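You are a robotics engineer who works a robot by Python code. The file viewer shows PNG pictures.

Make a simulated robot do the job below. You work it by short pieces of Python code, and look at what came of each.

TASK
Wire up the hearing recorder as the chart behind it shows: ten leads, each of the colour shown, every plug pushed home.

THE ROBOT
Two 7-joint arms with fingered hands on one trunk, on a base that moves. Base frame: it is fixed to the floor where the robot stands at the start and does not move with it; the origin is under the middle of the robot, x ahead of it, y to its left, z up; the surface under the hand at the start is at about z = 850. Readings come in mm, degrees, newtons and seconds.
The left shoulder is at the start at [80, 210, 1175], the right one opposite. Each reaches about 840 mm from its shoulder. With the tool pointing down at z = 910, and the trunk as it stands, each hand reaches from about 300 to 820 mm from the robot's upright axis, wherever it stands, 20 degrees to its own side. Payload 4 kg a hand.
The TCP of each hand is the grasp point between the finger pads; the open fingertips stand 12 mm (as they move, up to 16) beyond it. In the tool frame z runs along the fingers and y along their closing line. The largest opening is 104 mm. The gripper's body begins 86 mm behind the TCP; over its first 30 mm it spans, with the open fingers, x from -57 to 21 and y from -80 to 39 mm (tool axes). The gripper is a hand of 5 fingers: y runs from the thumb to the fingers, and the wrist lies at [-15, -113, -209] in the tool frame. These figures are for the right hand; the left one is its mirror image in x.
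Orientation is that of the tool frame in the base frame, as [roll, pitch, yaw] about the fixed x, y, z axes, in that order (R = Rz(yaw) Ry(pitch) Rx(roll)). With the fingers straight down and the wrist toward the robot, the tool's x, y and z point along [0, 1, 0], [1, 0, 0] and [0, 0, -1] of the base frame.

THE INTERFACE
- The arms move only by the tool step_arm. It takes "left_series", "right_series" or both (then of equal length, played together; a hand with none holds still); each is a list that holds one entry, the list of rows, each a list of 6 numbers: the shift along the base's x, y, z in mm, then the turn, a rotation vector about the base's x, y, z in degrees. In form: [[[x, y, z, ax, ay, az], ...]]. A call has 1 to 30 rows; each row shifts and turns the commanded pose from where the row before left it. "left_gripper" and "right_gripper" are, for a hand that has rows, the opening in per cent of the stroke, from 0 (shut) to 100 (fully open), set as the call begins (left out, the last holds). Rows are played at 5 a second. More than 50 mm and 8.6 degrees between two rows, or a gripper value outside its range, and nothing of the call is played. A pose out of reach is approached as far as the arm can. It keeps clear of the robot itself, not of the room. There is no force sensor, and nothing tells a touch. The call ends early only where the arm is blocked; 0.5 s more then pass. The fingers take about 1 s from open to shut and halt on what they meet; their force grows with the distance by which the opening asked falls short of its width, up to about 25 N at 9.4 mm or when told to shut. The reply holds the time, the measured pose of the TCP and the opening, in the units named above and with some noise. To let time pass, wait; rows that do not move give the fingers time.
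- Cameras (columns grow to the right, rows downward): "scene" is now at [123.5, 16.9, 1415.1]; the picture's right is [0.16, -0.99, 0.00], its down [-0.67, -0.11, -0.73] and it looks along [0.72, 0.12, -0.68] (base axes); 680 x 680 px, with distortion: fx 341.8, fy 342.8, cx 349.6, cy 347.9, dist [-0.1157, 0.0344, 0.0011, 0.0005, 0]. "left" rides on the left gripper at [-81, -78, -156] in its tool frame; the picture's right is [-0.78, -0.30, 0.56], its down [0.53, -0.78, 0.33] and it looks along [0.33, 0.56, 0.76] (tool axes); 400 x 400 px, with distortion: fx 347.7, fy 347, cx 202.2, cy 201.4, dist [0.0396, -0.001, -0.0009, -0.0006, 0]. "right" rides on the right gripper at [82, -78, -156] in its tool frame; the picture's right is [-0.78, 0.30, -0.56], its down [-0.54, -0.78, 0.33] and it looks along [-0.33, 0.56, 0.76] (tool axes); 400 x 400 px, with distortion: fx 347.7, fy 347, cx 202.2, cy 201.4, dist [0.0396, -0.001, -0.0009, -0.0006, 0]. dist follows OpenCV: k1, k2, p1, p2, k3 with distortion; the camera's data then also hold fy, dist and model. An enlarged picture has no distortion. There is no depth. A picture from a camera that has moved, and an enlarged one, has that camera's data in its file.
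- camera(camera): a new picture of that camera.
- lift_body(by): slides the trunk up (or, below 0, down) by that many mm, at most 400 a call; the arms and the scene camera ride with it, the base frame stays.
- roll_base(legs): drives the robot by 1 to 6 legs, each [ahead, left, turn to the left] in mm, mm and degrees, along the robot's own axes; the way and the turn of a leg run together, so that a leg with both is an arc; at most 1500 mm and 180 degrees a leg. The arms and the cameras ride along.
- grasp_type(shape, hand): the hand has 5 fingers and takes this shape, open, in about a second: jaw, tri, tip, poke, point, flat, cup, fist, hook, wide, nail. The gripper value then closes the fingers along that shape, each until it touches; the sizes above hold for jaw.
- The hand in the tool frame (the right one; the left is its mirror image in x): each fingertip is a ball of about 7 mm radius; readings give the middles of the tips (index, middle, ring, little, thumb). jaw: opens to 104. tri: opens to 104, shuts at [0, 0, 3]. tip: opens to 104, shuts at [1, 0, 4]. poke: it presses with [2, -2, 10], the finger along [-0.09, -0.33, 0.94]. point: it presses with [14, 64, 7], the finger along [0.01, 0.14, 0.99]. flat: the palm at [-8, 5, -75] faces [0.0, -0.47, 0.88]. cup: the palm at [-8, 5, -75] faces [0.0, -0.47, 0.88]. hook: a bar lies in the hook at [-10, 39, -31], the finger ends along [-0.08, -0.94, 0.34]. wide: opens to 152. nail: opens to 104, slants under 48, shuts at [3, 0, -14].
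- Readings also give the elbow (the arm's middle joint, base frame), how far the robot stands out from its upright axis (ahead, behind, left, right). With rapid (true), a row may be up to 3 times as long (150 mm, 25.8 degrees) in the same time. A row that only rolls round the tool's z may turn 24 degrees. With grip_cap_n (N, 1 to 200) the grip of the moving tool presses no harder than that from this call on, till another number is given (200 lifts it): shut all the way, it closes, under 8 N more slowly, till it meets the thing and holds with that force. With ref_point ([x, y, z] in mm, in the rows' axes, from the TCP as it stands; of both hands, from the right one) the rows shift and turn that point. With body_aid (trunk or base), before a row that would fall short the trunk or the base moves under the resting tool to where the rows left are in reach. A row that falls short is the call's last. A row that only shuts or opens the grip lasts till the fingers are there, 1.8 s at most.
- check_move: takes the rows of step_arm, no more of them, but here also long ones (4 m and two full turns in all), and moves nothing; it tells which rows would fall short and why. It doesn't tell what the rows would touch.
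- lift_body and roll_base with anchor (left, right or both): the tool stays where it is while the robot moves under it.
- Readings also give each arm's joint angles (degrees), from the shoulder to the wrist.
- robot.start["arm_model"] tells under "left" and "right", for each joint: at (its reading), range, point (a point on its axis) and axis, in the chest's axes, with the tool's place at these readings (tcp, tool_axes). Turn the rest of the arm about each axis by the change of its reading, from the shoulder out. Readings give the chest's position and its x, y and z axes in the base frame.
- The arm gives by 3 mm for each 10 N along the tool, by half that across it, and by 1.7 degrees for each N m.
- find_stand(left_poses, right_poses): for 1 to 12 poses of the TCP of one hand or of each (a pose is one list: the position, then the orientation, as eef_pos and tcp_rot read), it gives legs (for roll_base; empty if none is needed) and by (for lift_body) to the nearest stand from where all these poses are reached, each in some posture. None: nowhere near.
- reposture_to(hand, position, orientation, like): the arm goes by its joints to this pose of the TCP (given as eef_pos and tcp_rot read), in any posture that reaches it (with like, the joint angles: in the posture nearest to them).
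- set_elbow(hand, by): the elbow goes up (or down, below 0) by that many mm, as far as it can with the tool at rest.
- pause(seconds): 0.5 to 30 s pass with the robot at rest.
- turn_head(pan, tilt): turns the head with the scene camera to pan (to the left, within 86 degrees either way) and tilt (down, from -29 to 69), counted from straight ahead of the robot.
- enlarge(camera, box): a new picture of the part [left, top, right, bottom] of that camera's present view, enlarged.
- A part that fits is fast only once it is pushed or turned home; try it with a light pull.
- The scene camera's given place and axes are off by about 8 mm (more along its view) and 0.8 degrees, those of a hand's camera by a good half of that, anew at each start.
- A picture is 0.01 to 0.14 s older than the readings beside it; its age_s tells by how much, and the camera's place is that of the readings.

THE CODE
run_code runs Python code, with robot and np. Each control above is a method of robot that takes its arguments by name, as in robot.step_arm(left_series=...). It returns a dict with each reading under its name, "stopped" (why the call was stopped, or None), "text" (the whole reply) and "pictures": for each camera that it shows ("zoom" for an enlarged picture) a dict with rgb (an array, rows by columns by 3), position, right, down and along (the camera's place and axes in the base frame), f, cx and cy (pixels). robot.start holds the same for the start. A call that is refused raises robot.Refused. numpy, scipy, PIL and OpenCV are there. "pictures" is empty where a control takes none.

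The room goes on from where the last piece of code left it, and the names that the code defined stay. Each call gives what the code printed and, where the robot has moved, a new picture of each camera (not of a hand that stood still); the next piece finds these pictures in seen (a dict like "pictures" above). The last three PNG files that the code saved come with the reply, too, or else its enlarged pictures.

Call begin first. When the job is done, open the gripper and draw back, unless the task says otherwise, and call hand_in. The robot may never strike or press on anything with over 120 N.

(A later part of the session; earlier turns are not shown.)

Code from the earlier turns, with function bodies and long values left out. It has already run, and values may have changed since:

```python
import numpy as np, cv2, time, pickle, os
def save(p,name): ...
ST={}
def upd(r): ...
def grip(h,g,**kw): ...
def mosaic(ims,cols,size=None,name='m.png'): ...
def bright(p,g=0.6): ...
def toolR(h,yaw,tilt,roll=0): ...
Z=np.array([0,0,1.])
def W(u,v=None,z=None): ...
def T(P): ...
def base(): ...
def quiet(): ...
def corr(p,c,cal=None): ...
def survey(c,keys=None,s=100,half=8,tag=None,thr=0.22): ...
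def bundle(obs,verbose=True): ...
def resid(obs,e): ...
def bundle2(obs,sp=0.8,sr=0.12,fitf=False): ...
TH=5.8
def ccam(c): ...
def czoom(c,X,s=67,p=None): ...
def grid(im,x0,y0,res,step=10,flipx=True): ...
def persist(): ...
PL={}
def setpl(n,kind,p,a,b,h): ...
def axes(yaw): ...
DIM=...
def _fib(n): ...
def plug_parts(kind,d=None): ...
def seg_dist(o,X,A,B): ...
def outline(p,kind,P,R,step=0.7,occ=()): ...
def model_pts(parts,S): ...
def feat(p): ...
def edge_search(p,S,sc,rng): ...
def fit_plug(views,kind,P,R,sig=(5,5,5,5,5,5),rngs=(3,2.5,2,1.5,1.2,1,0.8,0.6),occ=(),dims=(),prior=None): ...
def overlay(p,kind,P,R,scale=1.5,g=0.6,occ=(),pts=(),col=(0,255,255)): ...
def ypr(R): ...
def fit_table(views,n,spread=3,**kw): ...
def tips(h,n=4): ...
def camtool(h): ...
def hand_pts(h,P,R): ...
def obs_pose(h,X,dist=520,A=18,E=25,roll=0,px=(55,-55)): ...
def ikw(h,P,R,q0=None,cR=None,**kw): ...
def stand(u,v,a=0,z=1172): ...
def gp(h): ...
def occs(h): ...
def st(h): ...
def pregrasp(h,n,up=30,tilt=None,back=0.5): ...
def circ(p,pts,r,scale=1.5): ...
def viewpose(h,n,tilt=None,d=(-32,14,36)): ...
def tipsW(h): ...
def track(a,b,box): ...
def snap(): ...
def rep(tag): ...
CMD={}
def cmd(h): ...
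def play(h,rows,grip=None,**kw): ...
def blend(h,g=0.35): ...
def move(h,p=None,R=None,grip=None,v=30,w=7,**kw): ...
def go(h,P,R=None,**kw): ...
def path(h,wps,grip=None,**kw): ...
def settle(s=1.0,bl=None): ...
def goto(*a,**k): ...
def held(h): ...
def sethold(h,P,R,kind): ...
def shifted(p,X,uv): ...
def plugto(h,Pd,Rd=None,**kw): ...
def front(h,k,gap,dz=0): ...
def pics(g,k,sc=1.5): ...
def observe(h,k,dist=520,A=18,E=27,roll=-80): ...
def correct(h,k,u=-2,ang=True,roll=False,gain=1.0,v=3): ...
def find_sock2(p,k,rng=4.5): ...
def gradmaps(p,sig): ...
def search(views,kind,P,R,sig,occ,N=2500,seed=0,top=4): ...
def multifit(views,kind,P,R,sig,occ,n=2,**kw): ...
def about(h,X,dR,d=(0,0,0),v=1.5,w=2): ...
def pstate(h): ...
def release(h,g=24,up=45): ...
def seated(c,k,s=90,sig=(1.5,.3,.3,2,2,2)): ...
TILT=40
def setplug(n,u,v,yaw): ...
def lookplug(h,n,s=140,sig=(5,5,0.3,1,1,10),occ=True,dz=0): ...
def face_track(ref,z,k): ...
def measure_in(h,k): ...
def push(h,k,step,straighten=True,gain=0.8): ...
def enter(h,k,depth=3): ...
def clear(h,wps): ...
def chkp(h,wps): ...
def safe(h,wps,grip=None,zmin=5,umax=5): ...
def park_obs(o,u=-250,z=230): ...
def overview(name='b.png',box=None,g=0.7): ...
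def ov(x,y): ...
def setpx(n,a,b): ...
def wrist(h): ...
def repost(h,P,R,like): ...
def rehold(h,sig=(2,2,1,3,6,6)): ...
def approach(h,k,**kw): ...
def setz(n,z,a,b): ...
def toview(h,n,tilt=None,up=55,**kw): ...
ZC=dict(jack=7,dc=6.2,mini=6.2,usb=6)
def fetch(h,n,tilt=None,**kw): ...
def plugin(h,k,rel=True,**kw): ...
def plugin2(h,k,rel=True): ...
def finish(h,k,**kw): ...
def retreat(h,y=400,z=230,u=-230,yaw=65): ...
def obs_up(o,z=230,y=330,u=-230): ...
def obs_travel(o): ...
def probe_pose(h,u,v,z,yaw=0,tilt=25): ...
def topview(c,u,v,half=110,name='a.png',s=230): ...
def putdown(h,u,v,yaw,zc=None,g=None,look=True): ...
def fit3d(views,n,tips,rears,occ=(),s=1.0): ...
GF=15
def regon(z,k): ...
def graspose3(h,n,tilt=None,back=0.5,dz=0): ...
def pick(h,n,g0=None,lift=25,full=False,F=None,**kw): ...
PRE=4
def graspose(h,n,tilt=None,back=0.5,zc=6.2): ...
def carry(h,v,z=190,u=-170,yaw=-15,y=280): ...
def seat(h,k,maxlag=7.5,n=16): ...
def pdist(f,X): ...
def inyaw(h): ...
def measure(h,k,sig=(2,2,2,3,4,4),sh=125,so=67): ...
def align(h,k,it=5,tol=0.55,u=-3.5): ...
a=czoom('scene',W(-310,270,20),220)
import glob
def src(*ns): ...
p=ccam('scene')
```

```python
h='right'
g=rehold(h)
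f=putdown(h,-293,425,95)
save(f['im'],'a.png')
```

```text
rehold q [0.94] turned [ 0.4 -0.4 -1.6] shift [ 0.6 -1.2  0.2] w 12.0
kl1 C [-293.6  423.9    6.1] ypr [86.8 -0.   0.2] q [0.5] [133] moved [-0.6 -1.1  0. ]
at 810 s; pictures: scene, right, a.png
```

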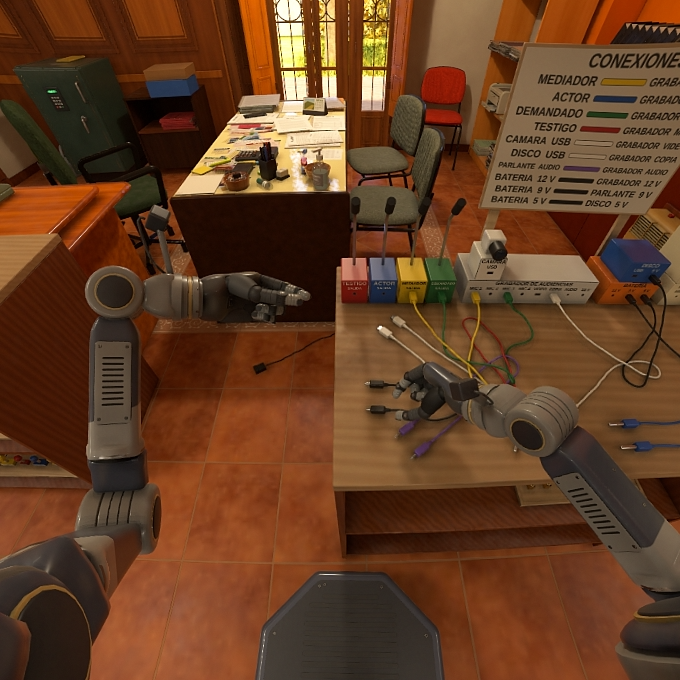

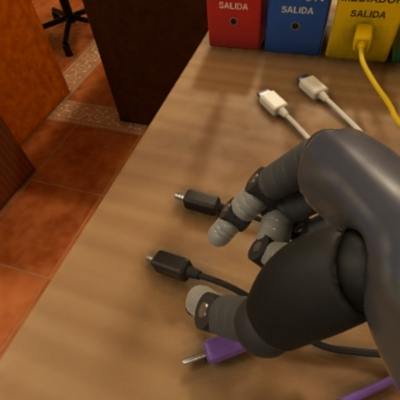

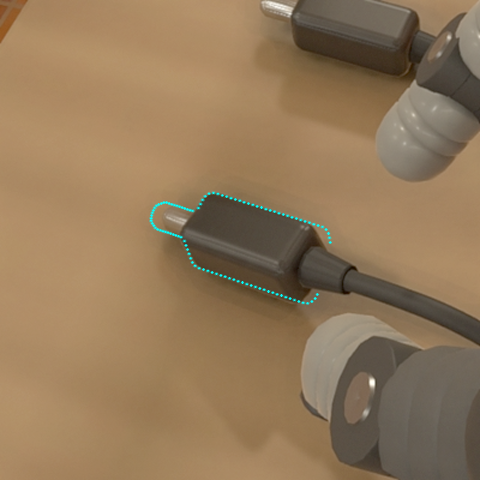

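```python
setplug('kl1',-293.6,421,87)
P,R=cmd('right'); safe('right',[(P+Z*90,None)]); retreat('right')
goto(-738,300); im=overview('b.png'); topview('scene',-240,200,half=150,name='a.png')
```

```text
base [-740.12  297.64   -1.4 ]
at 818 s; pictures: scene, right, left, b.png, a.png
```

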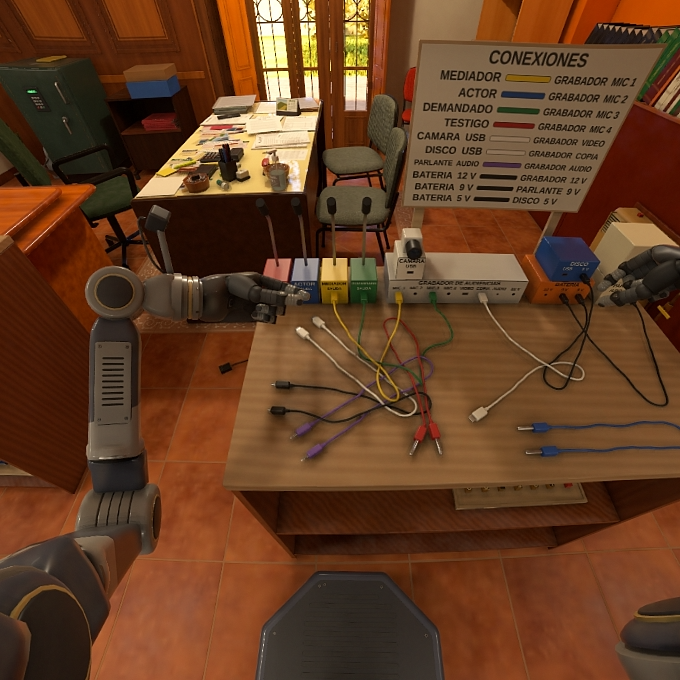

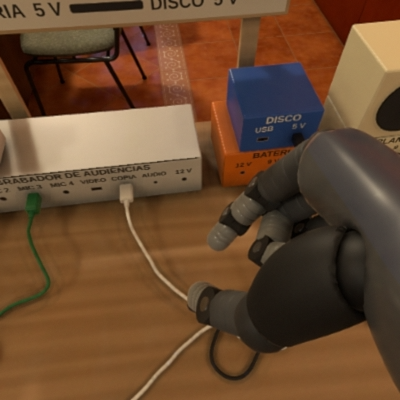

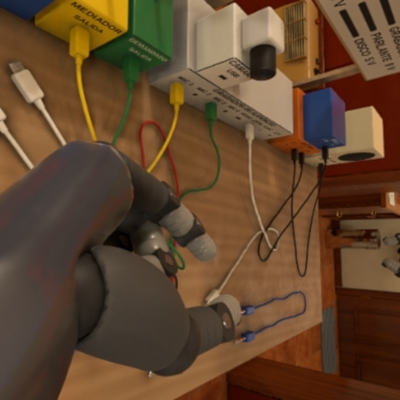

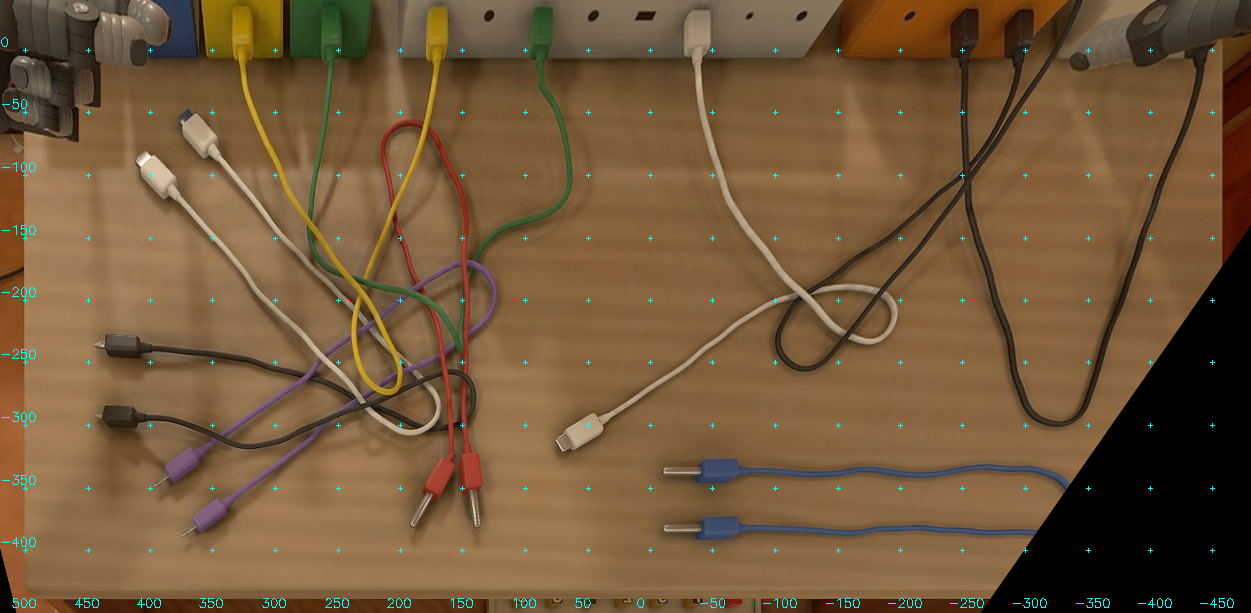

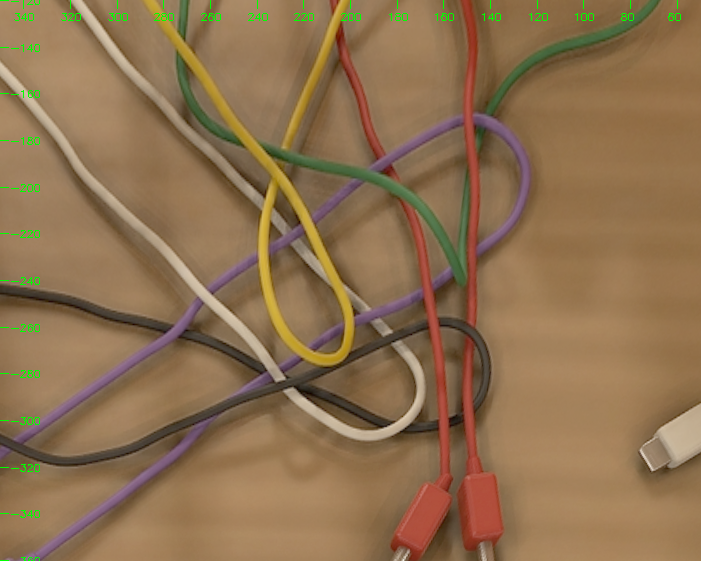

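```python
setpx('r1',(441,474),(414,524)); setpx('r2',(472,471),(477,526))
f=toview('right','r1'); f2=lookplug('right','r2',s=160)
mosaic([f['im'],f2['im']],2,name='a.png'); print(ST['right_joint angles']); print(ST['right_fingertips'])
```

```text
r1 [-339.  167.] 152
r2 [-337.  142.] -175
right tcp [-316.   138.    47.5] w 26.8 q [ 53.  52. -68.  78. 102. -92. -27.] elb [-540. -115.  130.]
r1 C [-340.6  168.6    7.2] ypr [149.7  -0.1   0.1] q [0.74] [231] moved [-1.4  1.4  0. ]
r2 C [-336.1  143.5    7.2] ypr [-171.9    0.1    0.1] q [0.65] [227] moved [0.7 1.1 0. ]
[53.4, 52.3, -67.6, 77.9, 101.6, -91.9, -26.9]
[[-0.3, 21.7, 3.8], [-8.1, -4.0, -47.4], [-25.0, -7.3, -55.5], [-36.0, -8.0, -61.7], [-0.4, -21.3, 3.8]]
at 823 s; pictures: scene, right, a.png
```

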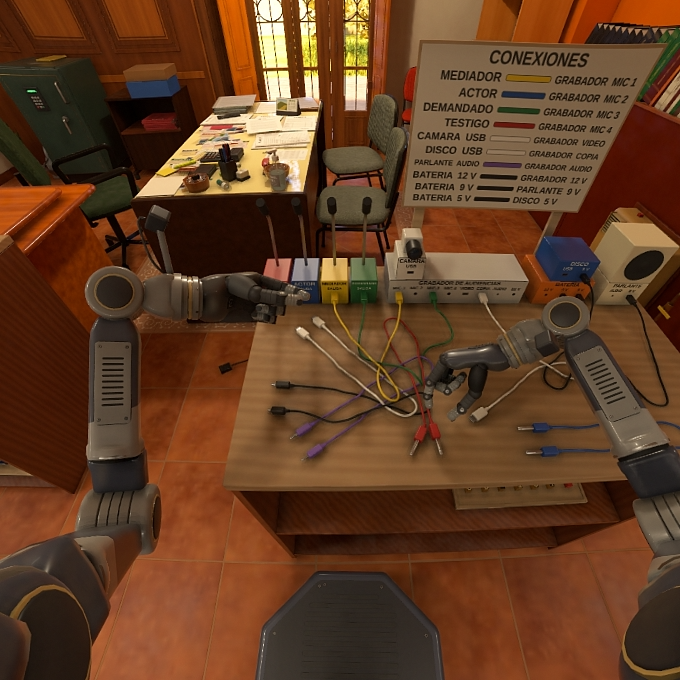

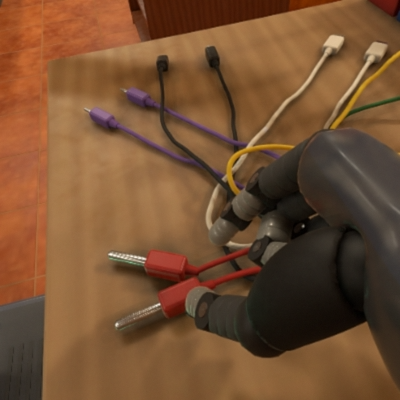

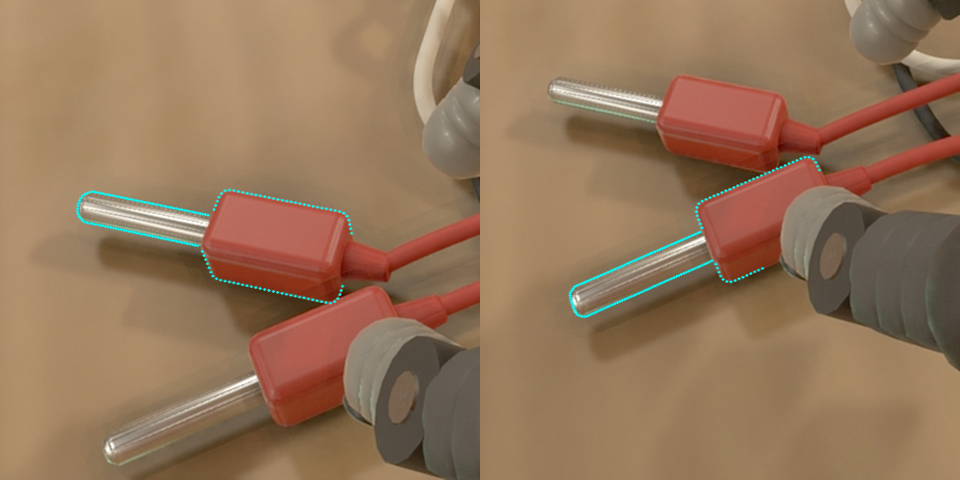

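```python
h='right'
P,R=graspose(h,'r1',zc=7)
grip(h,52); settle(0.5); print(ST['right_fingertips'])
th=np.array(ST['right_fingertips'][4]); ix=np.array(ST['right_fingertips'][0])
def tp(u,v,z): return W(u,v,z)-R@th
print(T(tp(-359,161,8.5)+R@ix))
safe(h,[(tp(-360,161,45),R,15,5),(tp(-360,161,8.5),R,6,4),(tp(-349,157,8.5),R,3,4),(tp(-340,146,8.5),R,3,4),(tp(-336,134,8.5),R,3,4),(tp(-336,137,10),R,3,4),(tp(-336,137,40),R,8,4)],zmin=-8)
setplug('r2',-334,120,180)
f=toview('right','r1',up=5); mosaic([f['im']],1,name='a.png')
```

```text
[[-0.2, 34.4, 3.3], [-8.1, -4.0, -47.4], [-25.0, -7.3, -55.5], [-36.0, -8.0, -61.7], [-0.2, -34.2, 2.7]]
[-320.71  217.89   10.43]
right tcp [-317.1  138.4   46.5] w 25.7 q [ 55.  51. -67.  80. 100. -91. -25.] elb [-552. -114.  130.]
r1 C [-340.3  168.5    7.2] ypr [150.9  -0.4  -0.1] q [0.77] [235] moved [ 0.3 -0.1 -0. ]
at 833 s; pictures: scene, a.png
```

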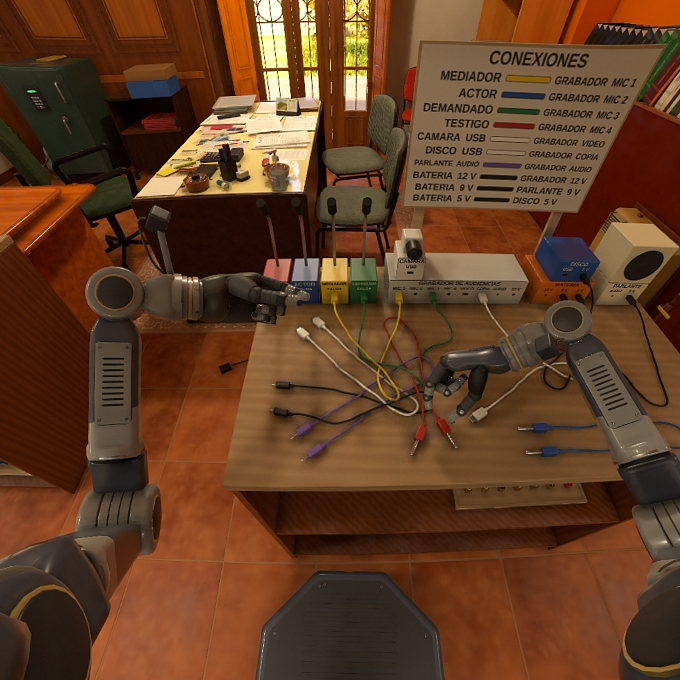

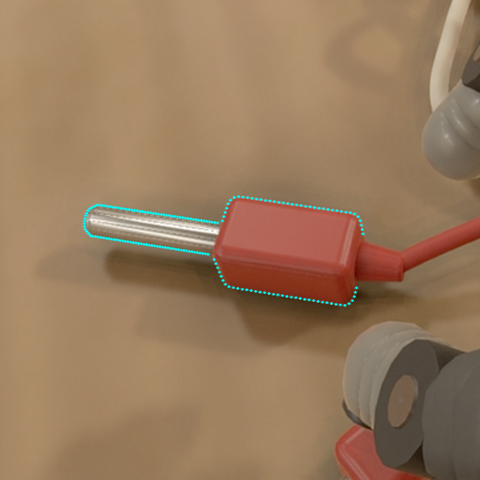

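```python
h='right'
im=pick(h,'r1',zc=ZC['jack'])
P,R=cmd(h)
safe(h,[(W(-300,150,70),R,12,4),(W(-240,100,70),R,12,4),(W(-215,68,45),R,12,4)]); settle(0.6,h); st(h)
g=rehold(h); topview('scene',-240,170,half=150,name='b.png'); mosaic([im,g['im']],2,name='a.png')
```

```text
picked: z lag -1.7 w 6.1 ypr [151.3  -3.3  -2.2] q [0.65] tips in plug [[-11.4, -11.3, -2.5], [-11.4, 13.5, -1.4]] tool [0.8, 10.2, 5.2] [0.1, -14.5, 3.2]
right tcp [-216.5   66.8   44.4] w 5.4 q [ 38.  66. -61.  39. 106. -98. -46.] elb [-461.  -98.  193.]
rehold q [0.74] turned [-0.8 -1.5  1.5] shift [1.4 2.1 0.1] w 5.4
at 844 s; pictures: scene, right, b.png, a.png
```

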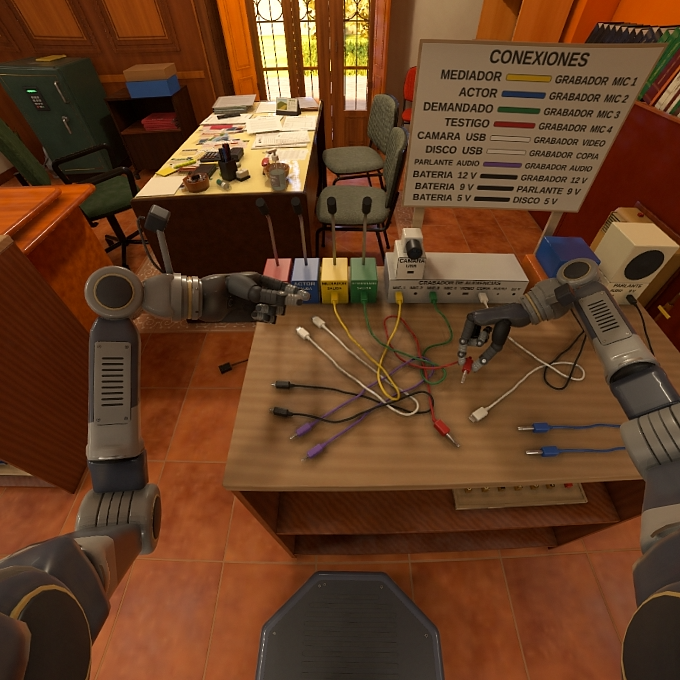

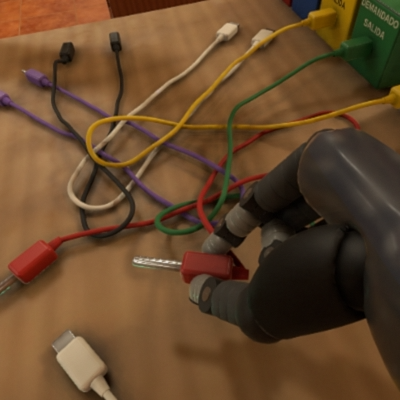

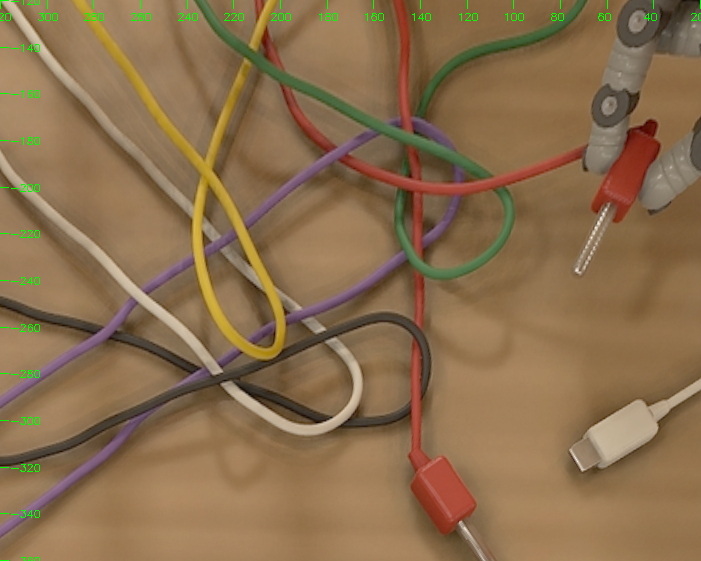

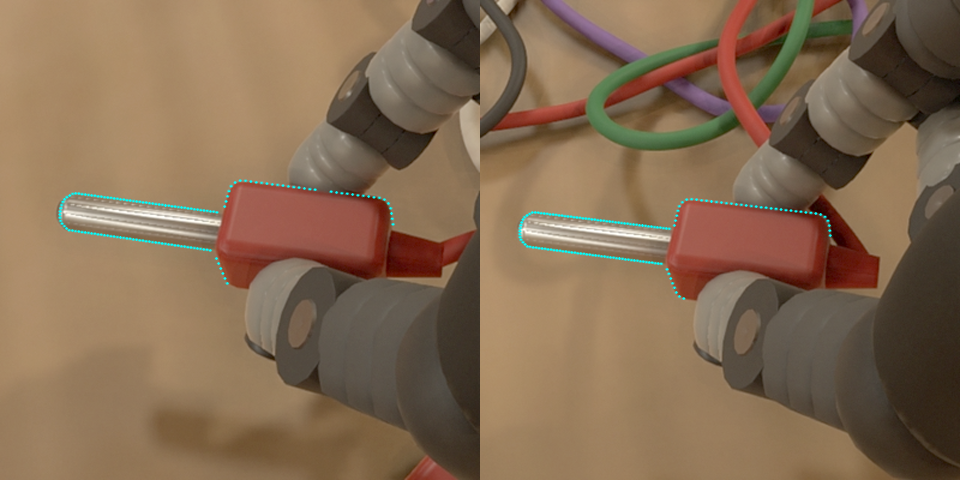

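```python
f=putdown('right',-228,68,152); ims=[f['im']]
P,R=cmd('right'); safe('right',[(P+Z*90,None)]); retreat('right'); im=overview('b.png'); mosaic(ims,1,name='a.png')
```

```text
r1 C [-224.    69.8    7.2] ypr [168.6  -0.4  -0.1] q [0.71] [246] moved [ 4.   1.8 -0. ]
at 856 s; pictures: scene, right, b.png, a.png
```

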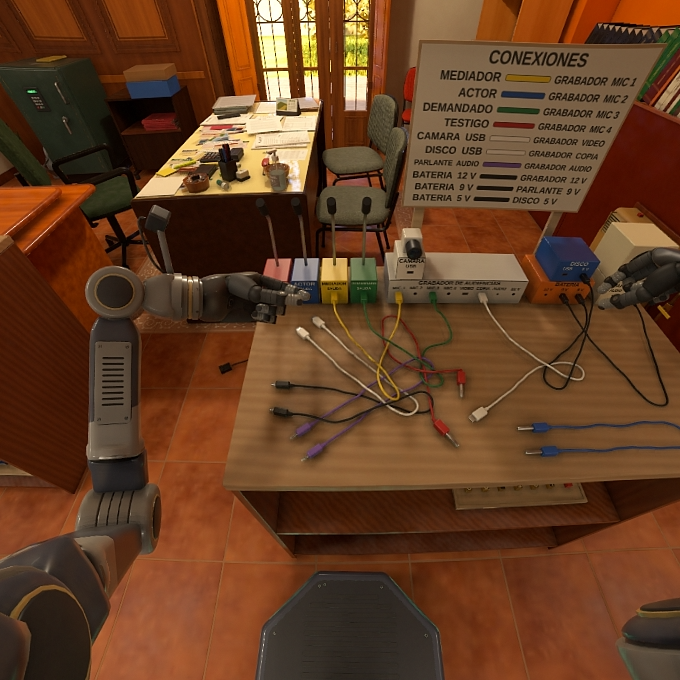

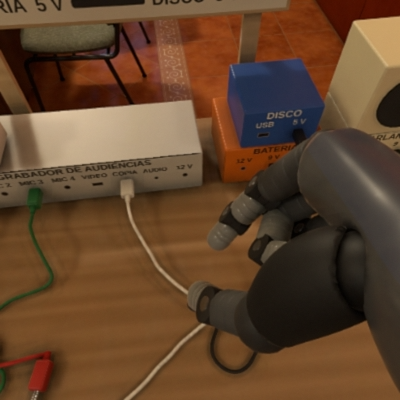

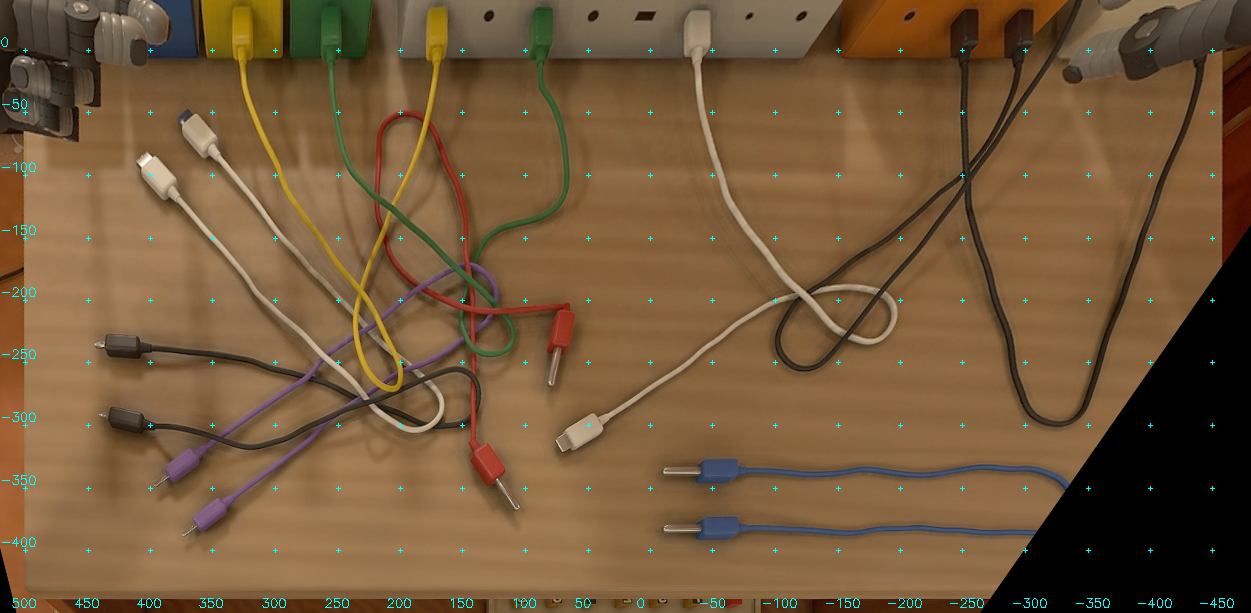

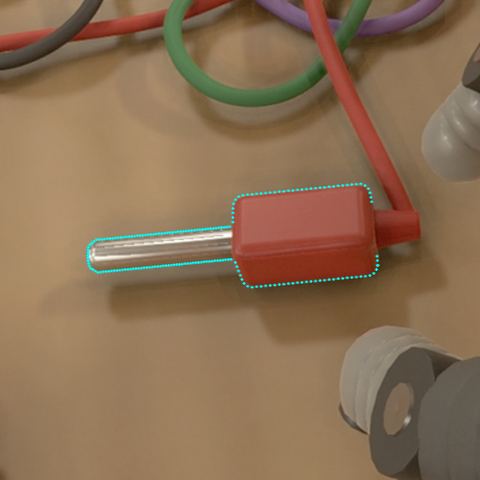

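```python
goto(-738,480); setpx('kl1',(126,419),(100,415))
f=toview('right','kl1'); mosaic([f['im']],1,name='a.png')
```

```text
base [-737.51  482.63   -1.2 ]
kl1 [-295.  419.] 81
right tcp [-313.6  386.1   47.6] w 25.8 q [  85.   40. -111.  127.   23.  -54.   72.] elb [-668.   70.   96.]
kl1 C [-295.   419.7    6.1] ypr [77.  -0.2  0.3] q [0.75] [134] moved [0.2 0.5 0. ]
at 863 s; pictures: scene, right, left, a.png
```

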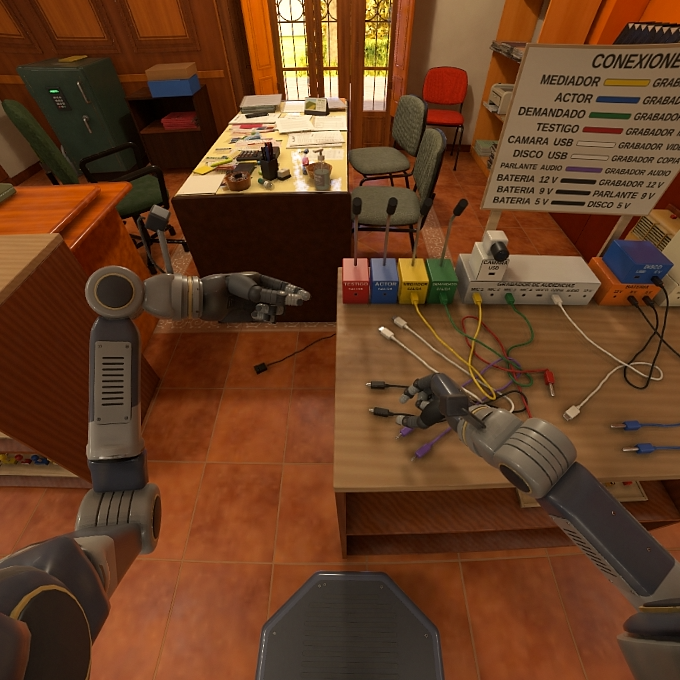

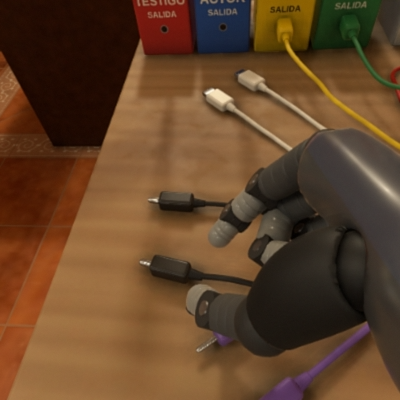

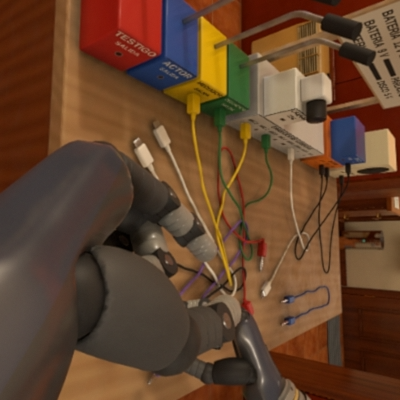

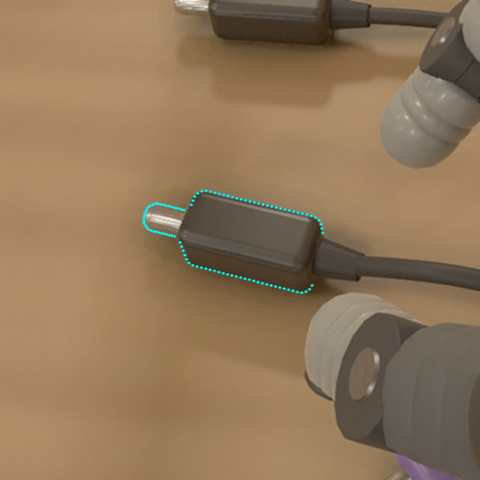

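```python
h='right'
im=pick(h,'kl1',zc=ZC['dc'],F=14)
P,R=cmd(h)
safe(h,[(W(-340,370,80),R,15,4),(W(-385,290,100),toolR(h,TH+60,40),15,5),(W(-390,200,110),toolR(h,TH+45,40),15,5)]); settle(0.5,h)
goto(-738,300); st(h); g=rehold(h); overview('b.png'); mosaic([im,g['im']],2,name='a.png')
```

```text
picked: z lag 2.1 w 9.9 ypr [78.5 -1.   0.2] q [0.95] tips in plug [[-13.4, -12.5, 3.8], [-13.2, 10.2, 4.0]] tool [2.1, 11.4, 3.7] [1.4, -11.2, 1.6]
right right hand would fall short: row 4, 5, 6 (row 4: the arm would meet the robot's body; short by 29.0 mm and 4.0 degrees; the last pose is in reach with the trunk moved by 50.0 mm; with body_aid the robot looks for a place from which the rows are in reach)
right fingertips at the last pose, as now bent (base frame): [[483.0, 310.0, 964.0], [442.0, 281.0, 1005.0], [429.0, 269.0, 1000.0], [421.0, 260.0, 996.0], [464.0, 322.0, 964.0]]
Traceback (most recent call last):
  File "code125", line 4, in <module>
    safe(h,[(W(-340,370,80),R,15,4),(W(-385,290,100),toolR(h,TH+60,40),15,5),(W(-390,200,110),toolR(h,TH+45,40),15,5)]); settle(0.5,h)
    ~~~~^^^^^^^^^^^^^^^^^^^^^^^^^^^^^^^^^^^^^^^^^^^^^^^^^^^^^^^^^^^^^^^^^^^^^^^^^^^^^^^^^^^^^^^^^^^^^^^^^^^^^^^^^^^^^^^
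Exception: reach
at 870 s; pictures: scene, right, 1803_zoom.png, 1807_zoom.png
```

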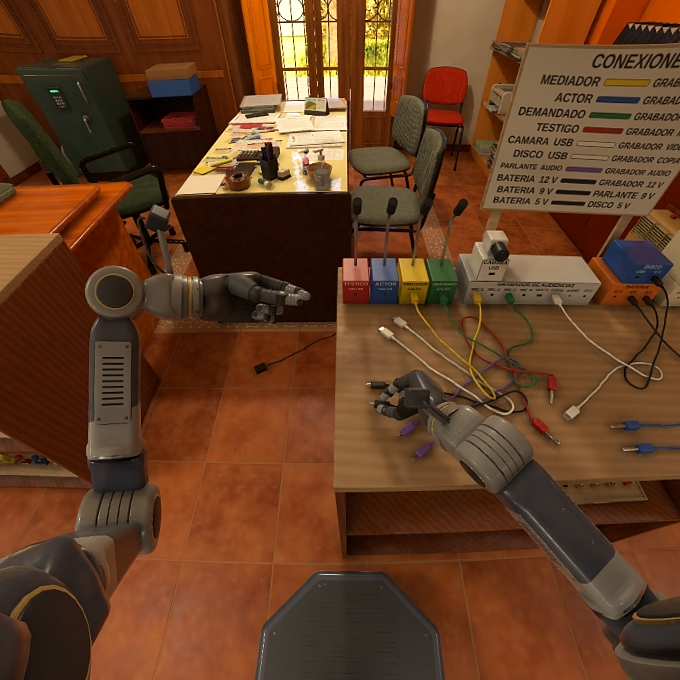

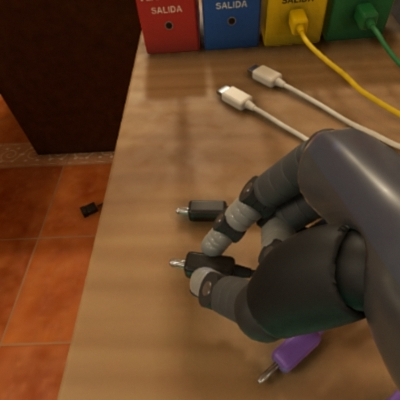

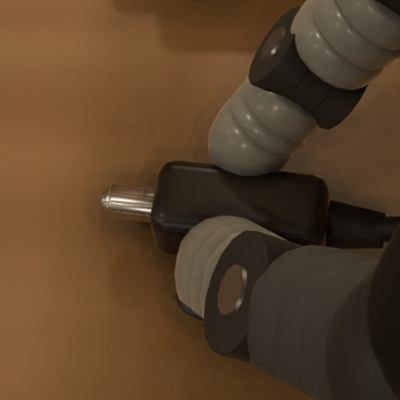

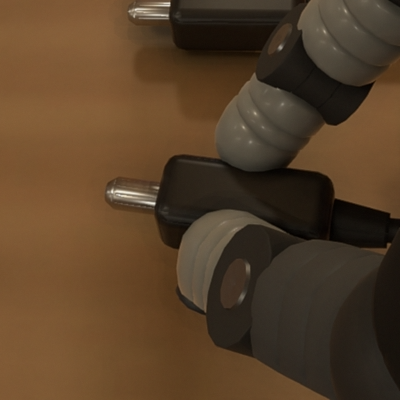

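```python
h='right'; P,R=cmd(h)
safe(h,[(W(-335,370,80),R,15,4),(W(-370,290,100),toolR(h,TH+85,40),15,5),(W(-370,200,110),toolR(h,TH+85,40),15,5)]); settle(0.5,h)
goto(-738,330); st(h); g=rehold(h); overview('b.png'); mosaic([g['im']],1,name='a.png')
```

```text
base [-733.6   324.22   -1.4 ]
right tcp [-372.7   47.4  108.8] w 10.1 q [ 107.   98. -110.  120.  134.  -27.   -5.] elb [-773. -162.  366.]
rehold q [0.81] turned [ 0.4  0.4 -2.3] shift [-1.  -1.6 -0. ] w 10.1
at 878 s; pictures: scene, right, left, b.png, a.png
```

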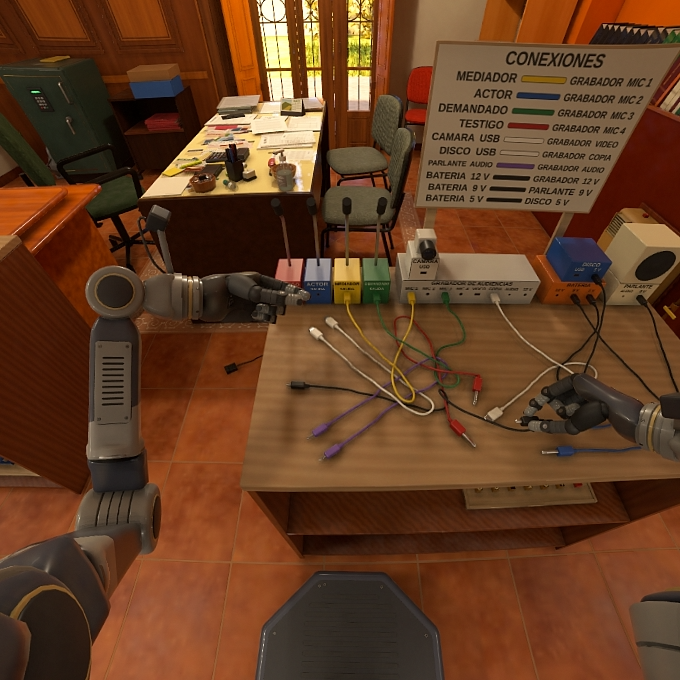

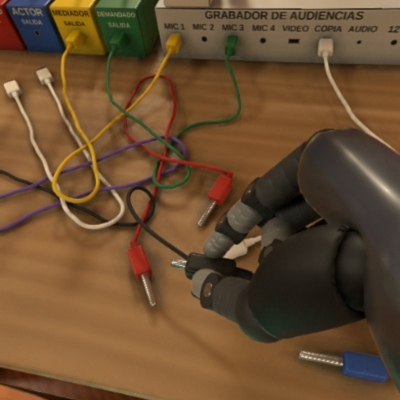

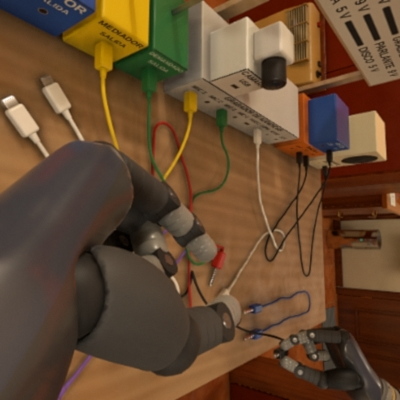

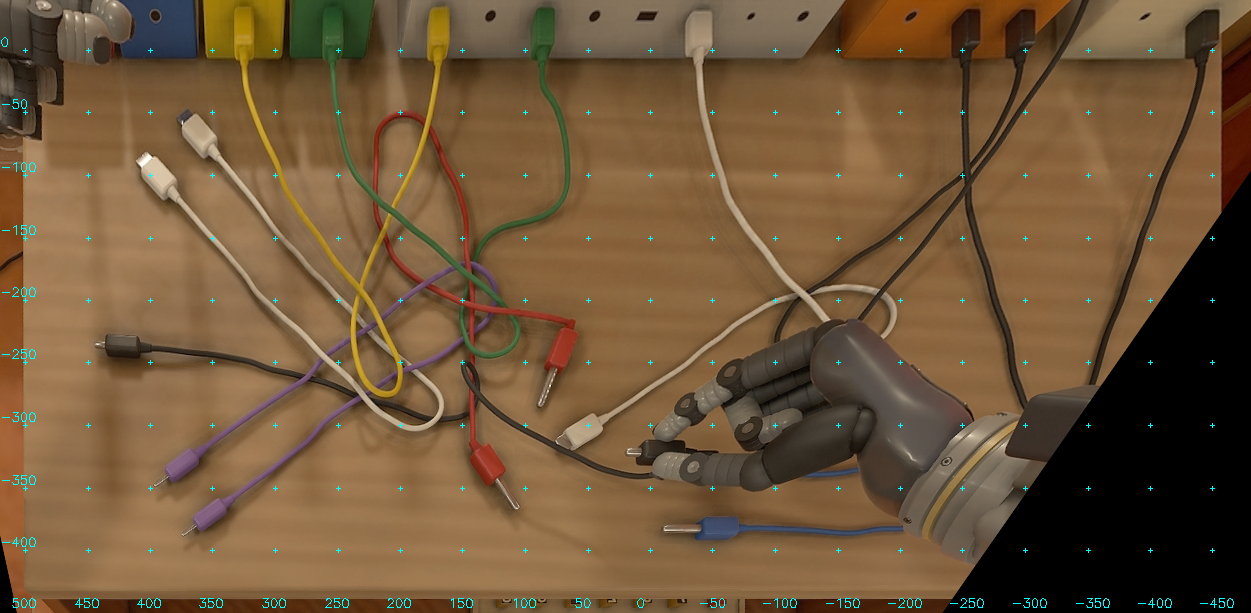

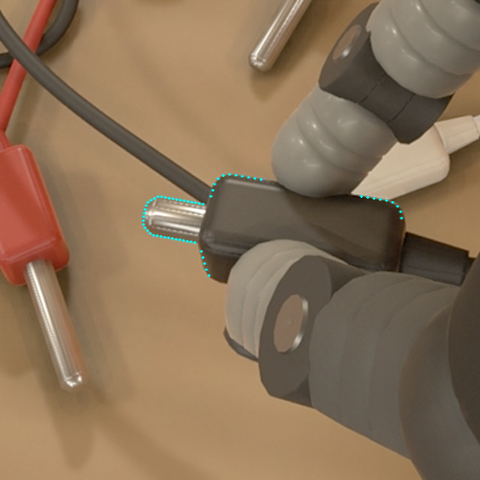

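```python
h='right'
safe(h,[(W(-320,-40,100),toolR(h,TH+50,40),15,5),(W(-280,-70,70),toolR(h,TH+15,40),15,5)]); settle(0.5,h); st(h); g=rehold(h)
f=putdown(h,-280,-75,15); ims=[g['im'],f['im']]
P,R=cmd('right'); safe('right',[(P+Z*90,None)]); retreat('right'); im=overview('b.png'); mosaic(ims,2,name='a.png')
```

```text
right right hand would fall short: row 1, 2, 3, 4 (row 1: the arm would meet the robot's body; short by 17.0 mm and 5.0 degrees; another posture of the arm reaches the last pose; with body_aid the robot looks for a place from which the rows are in reach)
right fingertips at the last pose, as now bent (base frame): [[616.0, 47.0, 923.0], [568.0, 42.0, 965.0], [550.0, 38.0, 960.0], [538.0, 34.0, 956.0], [607.0, 67.0, 923.0]]
Traceback (most recent call last):
  File "code127", line 2, in <module>
    safe(h,[(W(-320,-40,100),toolR(h,TH+50,40),15,5),(W(-280,-70,70),toolR(h,TH+15,40),15,5)]); settle(0.5,h); st(h); g=rehold(h)
    ~~~~^^^^^^^^^^^^^^^^^^^^^^^^^^^^^^^^^^^^^^^^^^^^^^^^^^^^^^^^^^^^^^^^^^^^^^^^^^^^^^^^^^^^^^
Exception: reach
at 878 s; pictures: scene
```

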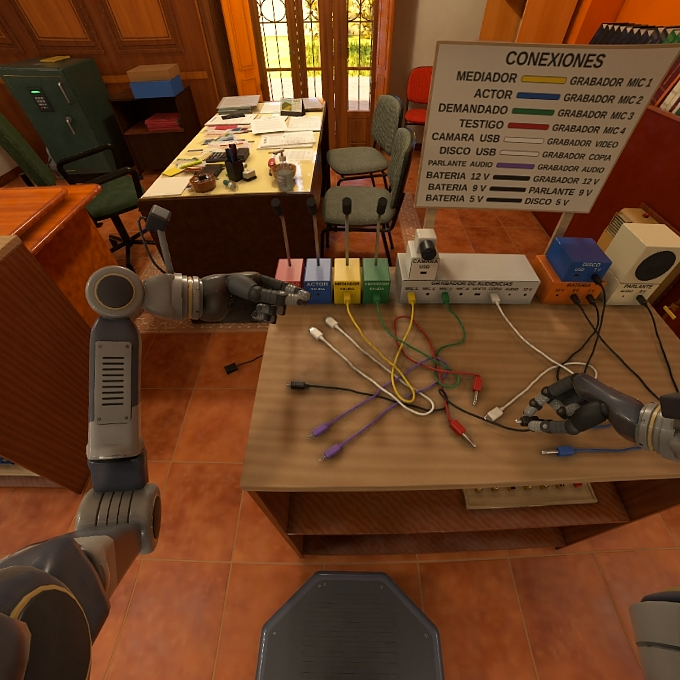

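```python
h='right'; P,R=cmd(h)
safe(h,[(W(-285,-20,120),R,15,5)]); settle(0.5,h); st(h)
r=robot.set_elbow(hand=h,by=-200); upd(r); print(r['text'][:300]); CMD.clear(); st(h)
print(chkp(h,[(W(-280,-70,90),toolR(h,TH+15,40))]))
```

```text
right tcp [-285.1  -20.1  120. ] w 10.0 q [  93.   93. -104.   96.  137.  -39.   -7.] elb [-705. -183.  343.]
t: 882.6
left_eef_pos: [610.6, 525.4, 1077.4]
left_tcp_rot: [-94.8, 58.5, 167.7]
left_gripper_width: 20.9
left_shape: tip
left_fingertips: [[-0.2, 17.2, 4.2], [8.8, -4.2, -47.8], [25.0, -6.9, -56.1], [36.7, -8.7, -62.5], [-1.0, -18.7, 3.4]]
left_joint angles: [33.1, 39.0, -25.1, 94.1, 81.7, -87.8, 6
right tcp [-285.   -19.8  120.1] w 9.3 q [ 90.  56. -68.  97.  91. -73.  12.] elb [-689. -131.  150.]
True
at 883 s; pictures: scene, right
```

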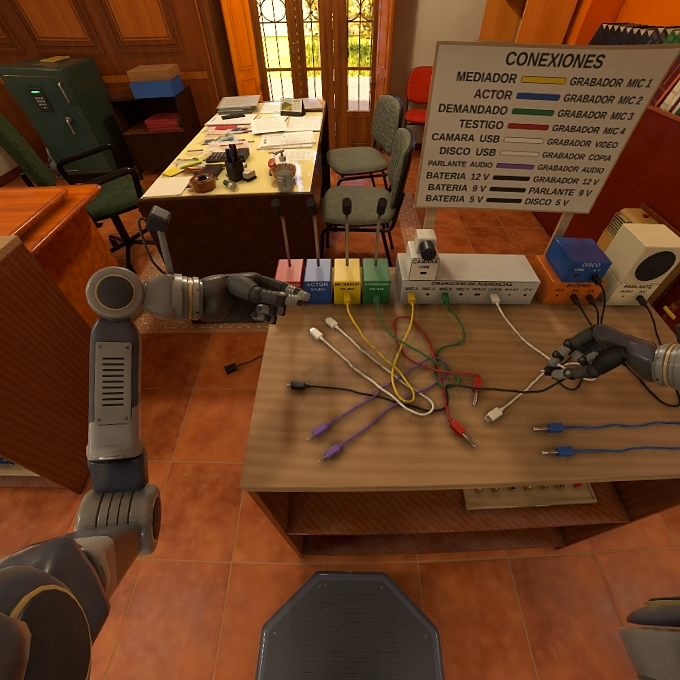

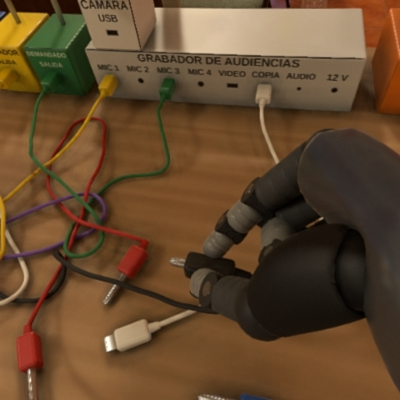

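```python
h='right'
safe(h,[(W(-295,-70,80),toolR(h,TH+15,40),15,5)]); settle(0.5,h); st(h); g=rehold(h)
f=putdown(h,-282,-75,15); ims=[g['im'],f['im']]
P,R=cmd('right'); safe('right',[(P+Z*90,None)]); retreat('right'); im=overview('b.png'); mosaic(ims,2,name='a.png')
```

```text
right tcp [-294.6  -70.7   79.4] w 8.9 q [100.  28. -84. 125.   5. -79.  84.] elb [-710.  -17.   51.]
rehold q [0.91] turned [ 0.3 -0.9 -2.2] shift [ 1.5  2.5 -0.2] w 8.9
kl1 C [-279.5  -81.     6.1] ypr [ 4.8 -0.2 -0.2] q [0.86] [133] moved [ 2.5 -6.  -0. ]
at 898 s; pictures: scene, right, b.png, a.png
```

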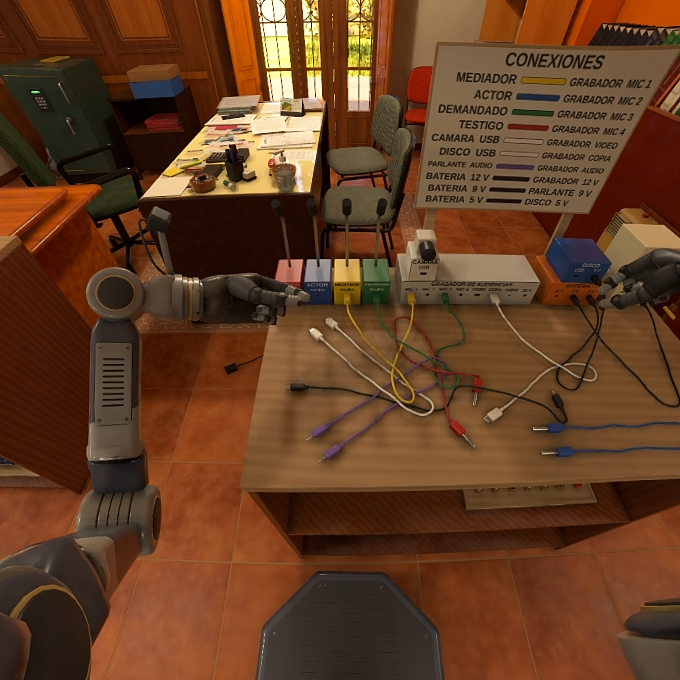

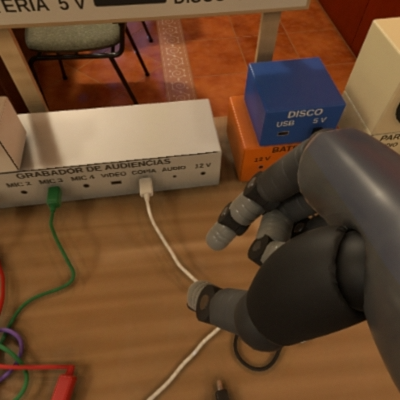

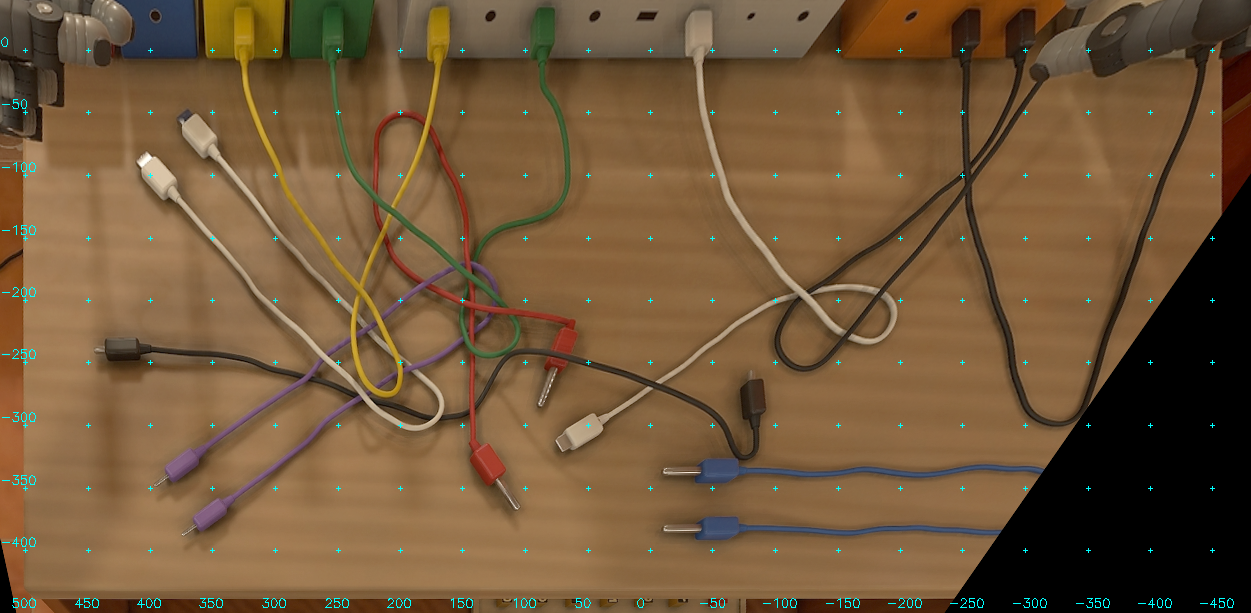

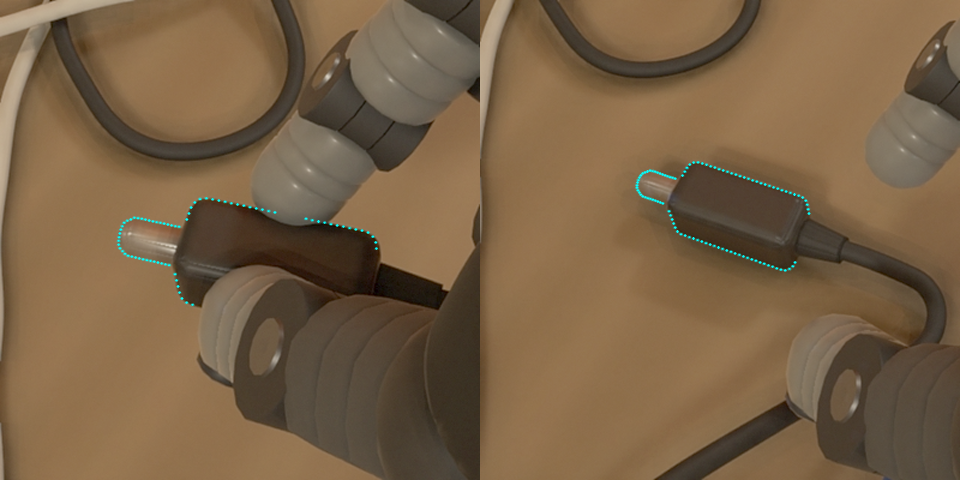

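```python
setpx('r1',(562,344),(541,405))
f=toview('right','r1'); mosaic([f['im']],1,name='a.png')
```

```text
r1 [-235.   70.] 161
right right hand would fall short: row 7 (row 7: joint 4 at its end (1 is at the shoulder); short by 9.0 mm and 0.0 degrees; the last pose is in reach with the trunk moved by -50.0 mm; with body_aid the robot looks for a place from which the rows are in reach)
right fingertips at the last pose, as now bent (base frame): [[672.0, 197.0, 897.0], [705.0, 164.0, 929.0], [720.0, 156.0, 925.0], [732.0, 151.0, 923.0], [663.0, 163.0, 896.0]]
Traceback (most recent call last):
  File "code130", line 2, in <module>
    f=toview('right','r1'); mosaic([f['im']],1,name='a.png')
Exception: reach
at 898 s; pictures: scene
```

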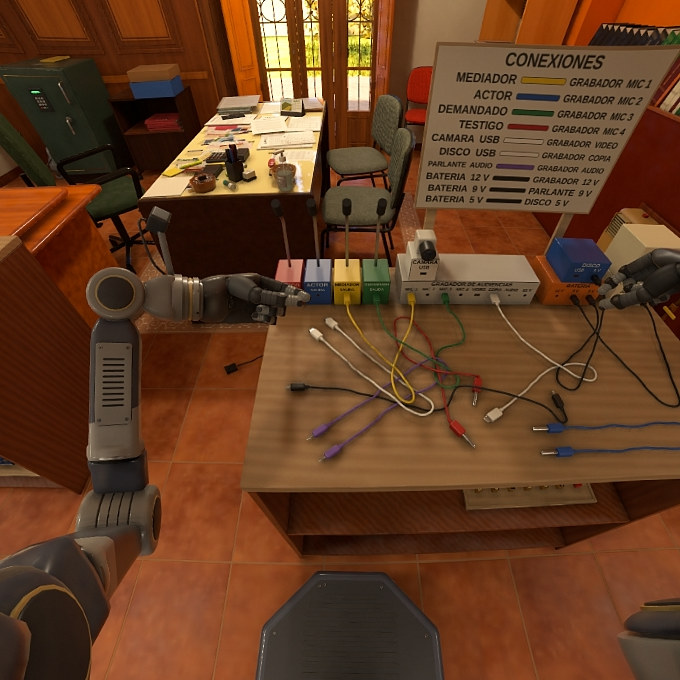

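```python
goto(-735,220)
f=toview('right','r1'); mosaic([f['im']],1,name='a.png')
```

```text
base [-737.89  223.54   -1.1 ]
right tcp [-206.2   46.7   47. ] w 24.0 q [ 27.  72. -71.  30. 116. -99. -53.] elb [-420. -139.  218.]
r1 C [-239.6   71.     7.2] ypr [164.8  -0.1   0.2] q [0.56] [235] moved [-4.4  0.6  0. ]
at 906 s; pictures: scene, right, left, a.png
```

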